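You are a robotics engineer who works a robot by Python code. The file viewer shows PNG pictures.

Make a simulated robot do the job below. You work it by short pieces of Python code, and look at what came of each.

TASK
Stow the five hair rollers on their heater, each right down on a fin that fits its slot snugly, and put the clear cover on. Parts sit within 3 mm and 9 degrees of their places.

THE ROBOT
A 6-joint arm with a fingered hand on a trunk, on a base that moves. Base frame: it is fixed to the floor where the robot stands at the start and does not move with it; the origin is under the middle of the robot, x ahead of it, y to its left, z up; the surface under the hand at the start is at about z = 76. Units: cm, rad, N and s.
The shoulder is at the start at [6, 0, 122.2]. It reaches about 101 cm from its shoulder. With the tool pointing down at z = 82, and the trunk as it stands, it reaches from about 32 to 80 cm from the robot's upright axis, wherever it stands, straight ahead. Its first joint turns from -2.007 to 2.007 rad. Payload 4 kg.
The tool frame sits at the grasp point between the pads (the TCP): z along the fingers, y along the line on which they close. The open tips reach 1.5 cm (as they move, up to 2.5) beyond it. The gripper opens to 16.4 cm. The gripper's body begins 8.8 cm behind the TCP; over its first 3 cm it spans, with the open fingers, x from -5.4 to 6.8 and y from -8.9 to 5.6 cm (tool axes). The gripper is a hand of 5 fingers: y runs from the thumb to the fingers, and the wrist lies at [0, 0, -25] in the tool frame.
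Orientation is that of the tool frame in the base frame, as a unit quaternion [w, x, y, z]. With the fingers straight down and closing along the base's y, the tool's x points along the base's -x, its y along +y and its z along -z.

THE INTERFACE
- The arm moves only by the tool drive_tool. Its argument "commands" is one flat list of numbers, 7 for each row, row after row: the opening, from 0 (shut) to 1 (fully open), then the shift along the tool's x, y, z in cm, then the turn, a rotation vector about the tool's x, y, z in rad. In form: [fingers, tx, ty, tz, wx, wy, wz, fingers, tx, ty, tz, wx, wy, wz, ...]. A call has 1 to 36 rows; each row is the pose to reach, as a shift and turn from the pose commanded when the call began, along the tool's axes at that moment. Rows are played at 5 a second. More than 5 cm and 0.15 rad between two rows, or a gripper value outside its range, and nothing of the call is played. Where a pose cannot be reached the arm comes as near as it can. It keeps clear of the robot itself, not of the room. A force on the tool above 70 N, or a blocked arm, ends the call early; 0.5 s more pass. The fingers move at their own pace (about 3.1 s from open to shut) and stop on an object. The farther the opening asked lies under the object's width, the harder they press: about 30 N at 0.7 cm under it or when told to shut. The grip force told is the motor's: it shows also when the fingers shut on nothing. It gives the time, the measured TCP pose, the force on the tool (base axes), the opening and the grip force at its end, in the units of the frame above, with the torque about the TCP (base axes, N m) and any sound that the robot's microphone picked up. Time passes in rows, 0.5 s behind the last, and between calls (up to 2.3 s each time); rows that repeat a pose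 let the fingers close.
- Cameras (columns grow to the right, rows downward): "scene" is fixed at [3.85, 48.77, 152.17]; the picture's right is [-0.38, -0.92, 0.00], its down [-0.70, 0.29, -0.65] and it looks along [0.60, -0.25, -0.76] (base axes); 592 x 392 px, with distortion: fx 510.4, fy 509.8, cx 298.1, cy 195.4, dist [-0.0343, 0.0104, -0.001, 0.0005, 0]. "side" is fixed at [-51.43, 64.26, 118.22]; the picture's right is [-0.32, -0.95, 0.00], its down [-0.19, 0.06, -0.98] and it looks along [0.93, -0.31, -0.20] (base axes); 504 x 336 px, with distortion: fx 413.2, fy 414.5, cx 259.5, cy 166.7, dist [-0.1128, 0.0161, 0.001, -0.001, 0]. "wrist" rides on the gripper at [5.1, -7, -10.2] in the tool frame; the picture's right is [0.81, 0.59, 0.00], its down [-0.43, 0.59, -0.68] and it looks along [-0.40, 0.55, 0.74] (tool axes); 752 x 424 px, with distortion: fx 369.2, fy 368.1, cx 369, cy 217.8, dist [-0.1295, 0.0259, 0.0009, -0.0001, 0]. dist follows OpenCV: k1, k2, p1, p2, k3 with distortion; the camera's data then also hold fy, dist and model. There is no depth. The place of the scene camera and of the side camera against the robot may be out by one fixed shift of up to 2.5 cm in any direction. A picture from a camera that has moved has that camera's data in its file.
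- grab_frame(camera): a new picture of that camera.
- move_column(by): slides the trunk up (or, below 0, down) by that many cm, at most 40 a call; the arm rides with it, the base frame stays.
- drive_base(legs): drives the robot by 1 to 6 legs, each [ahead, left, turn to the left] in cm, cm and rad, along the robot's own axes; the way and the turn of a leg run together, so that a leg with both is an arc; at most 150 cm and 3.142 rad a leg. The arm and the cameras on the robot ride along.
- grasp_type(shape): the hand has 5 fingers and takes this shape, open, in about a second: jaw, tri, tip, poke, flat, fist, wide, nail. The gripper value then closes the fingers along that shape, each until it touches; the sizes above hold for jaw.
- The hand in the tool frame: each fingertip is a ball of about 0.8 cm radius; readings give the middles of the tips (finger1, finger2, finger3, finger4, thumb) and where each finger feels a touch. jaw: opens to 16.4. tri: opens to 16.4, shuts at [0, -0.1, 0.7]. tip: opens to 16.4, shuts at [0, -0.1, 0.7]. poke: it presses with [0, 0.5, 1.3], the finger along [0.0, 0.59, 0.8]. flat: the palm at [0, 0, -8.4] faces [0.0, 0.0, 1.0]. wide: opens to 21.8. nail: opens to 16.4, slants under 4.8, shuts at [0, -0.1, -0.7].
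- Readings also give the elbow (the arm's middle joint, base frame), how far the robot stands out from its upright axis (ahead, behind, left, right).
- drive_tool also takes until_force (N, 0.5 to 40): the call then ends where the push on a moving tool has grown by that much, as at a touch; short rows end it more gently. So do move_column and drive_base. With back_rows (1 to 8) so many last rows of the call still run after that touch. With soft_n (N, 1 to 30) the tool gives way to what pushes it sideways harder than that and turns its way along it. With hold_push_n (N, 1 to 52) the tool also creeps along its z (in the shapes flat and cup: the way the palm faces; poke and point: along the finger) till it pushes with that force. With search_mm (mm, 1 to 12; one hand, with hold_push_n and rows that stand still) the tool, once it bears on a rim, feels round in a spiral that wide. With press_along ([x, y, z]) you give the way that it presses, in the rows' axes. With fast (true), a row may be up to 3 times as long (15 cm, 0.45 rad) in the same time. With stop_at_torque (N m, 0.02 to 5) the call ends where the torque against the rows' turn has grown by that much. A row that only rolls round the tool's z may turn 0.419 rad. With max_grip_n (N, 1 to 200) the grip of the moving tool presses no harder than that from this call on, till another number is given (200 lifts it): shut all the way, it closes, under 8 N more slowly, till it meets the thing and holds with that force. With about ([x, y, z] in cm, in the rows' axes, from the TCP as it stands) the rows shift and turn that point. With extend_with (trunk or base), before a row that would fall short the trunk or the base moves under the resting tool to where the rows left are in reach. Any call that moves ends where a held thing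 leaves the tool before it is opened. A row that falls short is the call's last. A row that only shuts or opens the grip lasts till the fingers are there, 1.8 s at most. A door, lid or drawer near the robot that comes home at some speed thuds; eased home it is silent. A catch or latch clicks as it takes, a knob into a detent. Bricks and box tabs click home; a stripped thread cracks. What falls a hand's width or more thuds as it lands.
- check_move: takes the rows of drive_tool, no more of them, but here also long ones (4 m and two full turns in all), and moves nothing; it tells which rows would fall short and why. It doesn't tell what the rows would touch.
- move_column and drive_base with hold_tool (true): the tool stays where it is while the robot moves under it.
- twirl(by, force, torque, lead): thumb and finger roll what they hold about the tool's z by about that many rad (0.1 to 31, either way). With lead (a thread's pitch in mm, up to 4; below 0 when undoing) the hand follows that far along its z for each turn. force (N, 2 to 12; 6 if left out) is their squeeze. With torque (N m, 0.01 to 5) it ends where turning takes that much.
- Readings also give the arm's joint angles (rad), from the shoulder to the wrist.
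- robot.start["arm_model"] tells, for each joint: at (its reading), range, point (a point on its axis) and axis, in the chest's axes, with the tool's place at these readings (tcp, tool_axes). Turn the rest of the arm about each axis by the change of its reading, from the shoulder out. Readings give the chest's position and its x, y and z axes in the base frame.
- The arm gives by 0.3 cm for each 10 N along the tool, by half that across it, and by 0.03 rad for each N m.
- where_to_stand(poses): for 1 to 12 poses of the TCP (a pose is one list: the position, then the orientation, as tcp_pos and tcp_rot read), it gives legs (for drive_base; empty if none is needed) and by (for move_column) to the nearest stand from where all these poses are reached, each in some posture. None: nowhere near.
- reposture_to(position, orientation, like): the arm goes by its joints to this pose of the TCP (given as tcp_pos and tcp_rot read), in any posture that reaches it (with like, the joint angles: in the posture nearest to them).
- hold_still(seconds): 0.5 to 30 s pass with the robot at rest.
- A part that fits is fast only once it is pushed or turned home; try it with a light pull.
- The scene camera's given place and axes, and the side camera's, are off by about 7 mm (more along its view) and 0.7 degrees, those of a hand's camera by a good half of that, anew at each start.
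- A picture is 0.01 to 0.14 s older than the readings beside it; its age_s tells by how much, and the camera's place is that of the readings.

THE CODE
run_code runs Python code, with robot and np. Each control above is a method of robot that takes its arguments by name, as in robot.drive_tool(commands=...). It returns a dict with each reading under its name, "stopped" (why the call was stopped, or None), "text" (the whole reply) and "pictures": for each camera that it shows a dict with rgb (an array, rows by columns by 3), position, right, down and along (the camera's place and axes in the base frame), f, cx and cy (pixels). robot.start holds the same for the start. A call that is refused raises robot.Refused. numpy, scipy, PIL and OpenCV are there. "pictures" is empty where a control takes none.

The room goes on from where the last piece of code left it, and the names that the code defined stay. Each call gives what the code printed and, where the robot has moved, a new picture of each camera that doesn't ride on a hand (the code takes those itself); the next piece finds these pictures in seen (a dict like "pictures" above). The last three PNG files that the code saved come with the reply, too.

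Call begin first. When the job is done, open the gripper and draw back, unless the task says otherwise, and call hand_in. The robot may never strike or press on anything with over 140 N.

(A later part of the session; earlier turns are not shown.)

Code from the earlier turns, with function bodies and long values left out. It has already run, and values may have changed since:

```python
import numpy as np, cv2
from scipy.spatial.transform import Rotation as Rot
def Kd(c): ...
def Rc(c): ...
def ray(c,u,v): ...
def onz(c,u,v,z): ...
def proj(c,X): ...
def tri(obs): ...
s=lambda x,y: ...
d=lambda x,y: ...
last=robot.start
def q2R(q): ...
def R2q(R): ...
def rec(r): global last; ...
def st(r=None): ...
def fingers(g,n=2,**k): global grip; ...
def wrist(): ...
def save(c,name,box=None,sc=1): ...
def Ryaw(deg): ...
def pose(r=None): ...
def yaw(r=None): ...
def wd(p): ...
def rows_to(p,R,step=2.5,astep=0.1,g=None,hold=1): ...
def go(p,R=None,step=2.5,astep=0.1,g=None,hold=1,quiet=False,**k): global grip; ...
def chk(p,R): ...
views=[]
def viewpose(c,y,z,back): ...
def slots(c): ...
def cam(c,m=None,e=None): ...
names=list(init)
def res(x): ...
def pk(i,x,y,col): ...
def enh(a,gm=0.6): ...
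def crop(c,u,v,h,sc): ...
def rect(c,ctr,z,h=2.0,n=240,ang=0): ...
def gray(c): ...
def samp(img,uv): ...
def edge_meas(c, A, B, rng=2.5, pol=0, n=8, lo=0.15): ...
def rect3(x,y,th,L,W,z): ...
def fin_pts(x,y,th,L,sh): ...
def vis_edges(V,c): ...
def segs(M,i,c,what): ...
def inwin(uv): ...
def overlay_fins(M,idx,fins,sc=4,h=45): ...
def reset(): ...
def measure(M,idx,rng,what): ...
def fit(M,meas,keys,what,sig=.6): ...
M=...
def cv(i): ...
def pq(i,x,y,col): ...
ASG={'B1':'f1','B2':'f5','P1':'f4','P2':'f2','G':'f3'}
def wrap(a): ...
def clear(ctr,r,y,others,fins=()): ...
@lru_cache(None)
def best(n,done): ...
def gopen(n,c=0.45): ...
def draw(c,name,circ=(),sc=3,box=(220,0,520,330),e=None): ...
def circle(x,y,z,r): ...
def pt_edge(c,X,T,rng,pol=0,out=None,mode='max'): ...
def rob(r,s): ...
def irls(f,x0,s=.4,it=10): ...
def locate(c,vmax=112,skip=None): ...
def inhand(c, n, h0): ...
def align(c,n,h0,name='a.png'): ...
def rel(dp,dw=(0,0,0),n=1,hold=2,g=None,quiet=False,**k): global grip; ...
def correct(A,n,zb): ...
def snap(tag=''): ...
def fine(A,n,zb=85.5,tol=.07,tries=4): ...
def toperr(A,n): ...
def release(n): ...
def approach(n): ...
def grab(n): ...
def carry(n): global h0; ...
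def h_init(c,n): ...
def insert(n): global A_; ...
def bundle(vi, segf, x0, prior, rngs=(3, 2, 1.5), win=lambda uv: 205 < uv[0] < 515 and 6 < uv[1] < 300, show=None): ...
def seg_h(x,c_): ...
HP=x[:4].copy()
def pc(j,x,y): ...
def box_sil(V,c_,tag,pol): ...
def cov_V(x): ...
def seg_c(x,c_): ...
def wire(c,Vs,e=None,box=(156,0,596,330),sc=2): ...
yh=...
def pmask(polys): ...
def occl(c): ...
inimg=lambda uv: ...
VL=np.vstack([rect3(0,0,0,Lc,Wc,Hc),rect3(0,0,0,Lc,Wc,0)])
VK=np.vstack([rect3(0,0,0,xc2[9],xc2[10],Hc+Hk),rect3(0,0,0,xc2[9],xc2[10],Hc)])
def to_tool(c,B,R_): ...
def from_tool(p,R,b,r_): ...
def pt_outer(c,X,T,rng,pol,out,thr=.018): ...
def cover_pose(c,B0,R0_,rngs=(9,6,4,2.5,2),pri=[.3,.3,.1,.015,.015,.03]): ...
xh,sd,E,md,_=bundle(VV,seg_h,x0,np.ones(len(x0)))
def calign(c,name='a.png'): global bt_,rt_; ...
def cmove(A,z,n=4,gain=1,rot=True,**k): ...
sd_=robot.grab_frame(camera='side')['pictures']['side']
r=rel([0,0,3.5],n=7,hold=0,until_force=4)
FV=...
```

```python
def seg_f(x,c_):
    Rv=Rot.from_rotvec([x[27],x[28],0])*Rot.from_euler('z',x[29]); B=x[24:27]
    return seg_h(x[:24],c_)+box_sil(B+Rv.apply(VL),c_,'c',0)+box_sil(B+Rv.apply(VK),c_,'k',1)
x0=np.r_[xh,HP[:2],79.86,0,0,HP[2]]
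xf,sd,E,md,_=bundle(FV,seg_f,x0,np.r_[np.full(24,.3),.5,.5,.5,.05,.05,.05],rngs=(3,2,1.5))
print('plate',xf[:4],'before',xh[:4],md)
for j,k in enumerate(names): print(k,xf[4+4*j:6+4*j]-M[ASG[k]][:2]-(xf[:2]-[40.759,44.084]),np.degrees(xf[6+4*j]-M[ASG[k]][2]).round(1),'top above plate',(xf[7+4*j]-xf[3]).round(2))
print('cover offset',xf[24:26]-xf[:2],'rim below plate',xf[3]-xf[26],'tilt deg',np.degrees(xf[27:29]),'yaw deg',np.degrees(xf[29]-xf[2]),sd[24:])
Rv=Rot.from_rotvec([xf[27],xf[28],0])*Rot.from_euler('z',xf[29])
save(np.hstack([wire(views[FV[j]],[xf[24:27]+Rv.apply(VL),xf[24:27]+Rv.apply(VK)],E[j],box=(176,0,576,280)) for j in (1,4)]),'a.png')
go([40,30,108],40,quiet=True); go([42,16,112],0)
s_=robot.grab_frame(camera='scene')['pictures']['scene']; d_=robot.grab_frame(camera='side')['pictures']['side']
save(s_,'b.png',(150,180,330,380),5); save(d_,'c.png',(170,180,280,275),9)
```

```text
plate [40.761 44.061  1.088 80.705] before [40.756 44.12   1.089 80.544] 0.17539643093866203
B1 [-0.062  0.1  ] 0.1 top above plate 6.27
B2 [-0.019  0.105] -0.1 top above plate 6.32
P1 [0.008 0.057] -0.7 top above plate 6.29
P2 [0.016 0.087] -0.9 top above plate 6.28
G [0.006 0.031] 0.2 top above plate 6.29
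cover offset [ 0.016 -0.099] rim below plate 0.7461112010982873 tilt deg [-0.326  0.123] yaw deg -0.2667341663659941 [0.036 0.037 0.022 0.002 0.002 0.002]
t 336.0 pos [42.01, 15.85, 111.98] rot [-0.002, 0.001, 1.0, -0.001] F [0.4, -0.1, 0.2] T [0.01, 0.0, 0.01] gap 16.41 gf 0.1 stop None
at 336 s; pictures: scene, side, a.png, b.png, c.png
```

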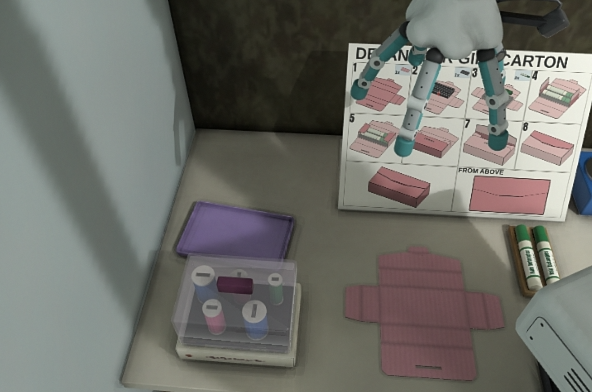

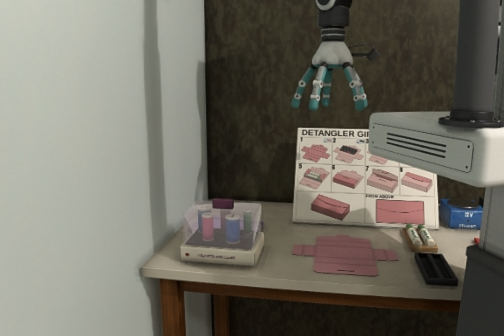

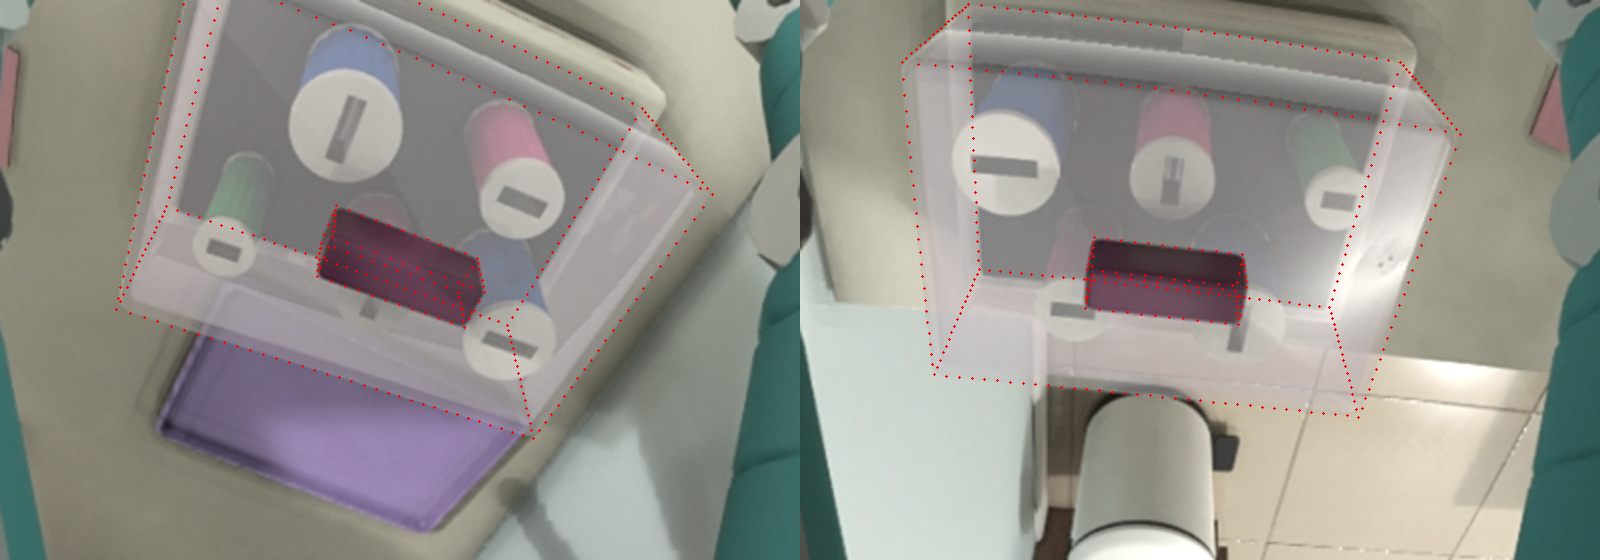

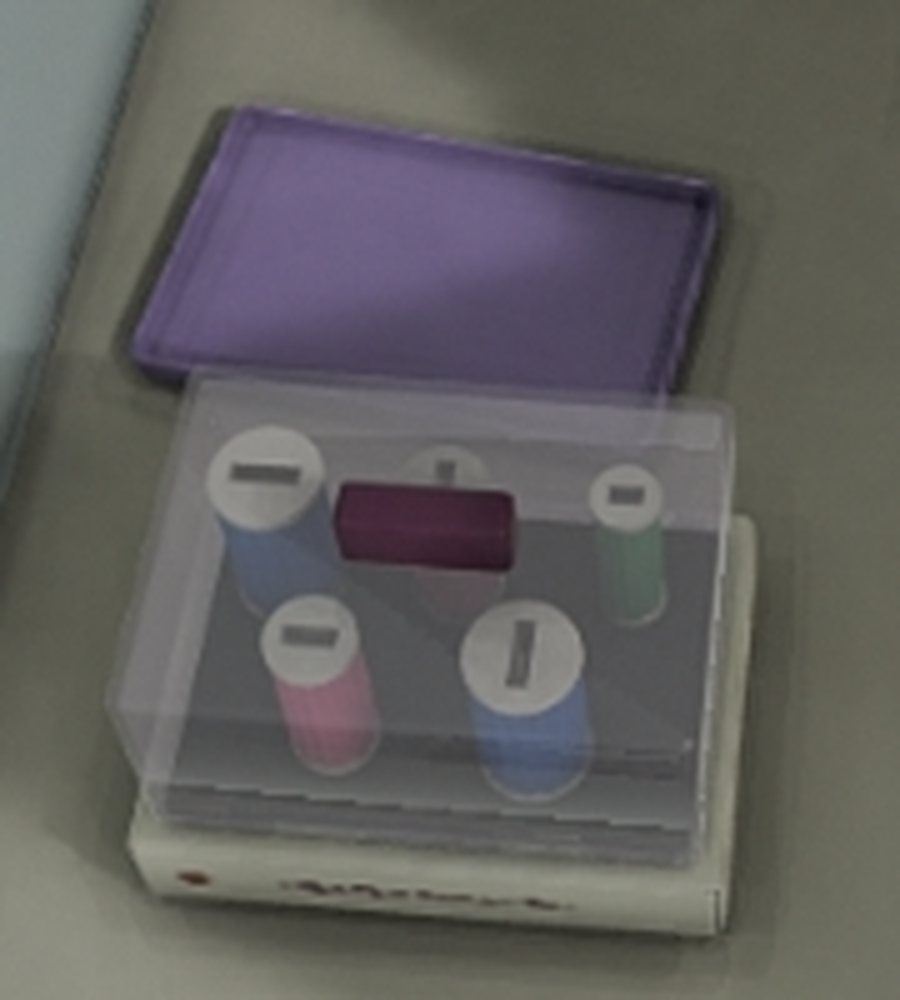

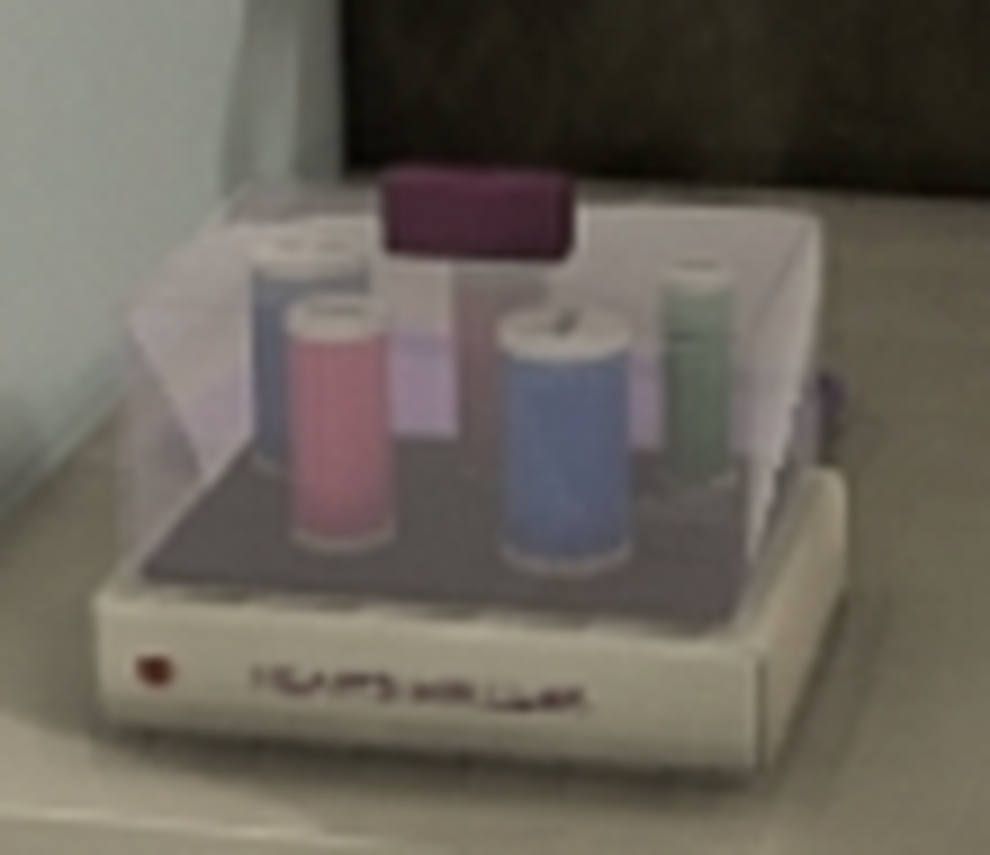

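Request:
hand_in()

```text
Handed in.
```

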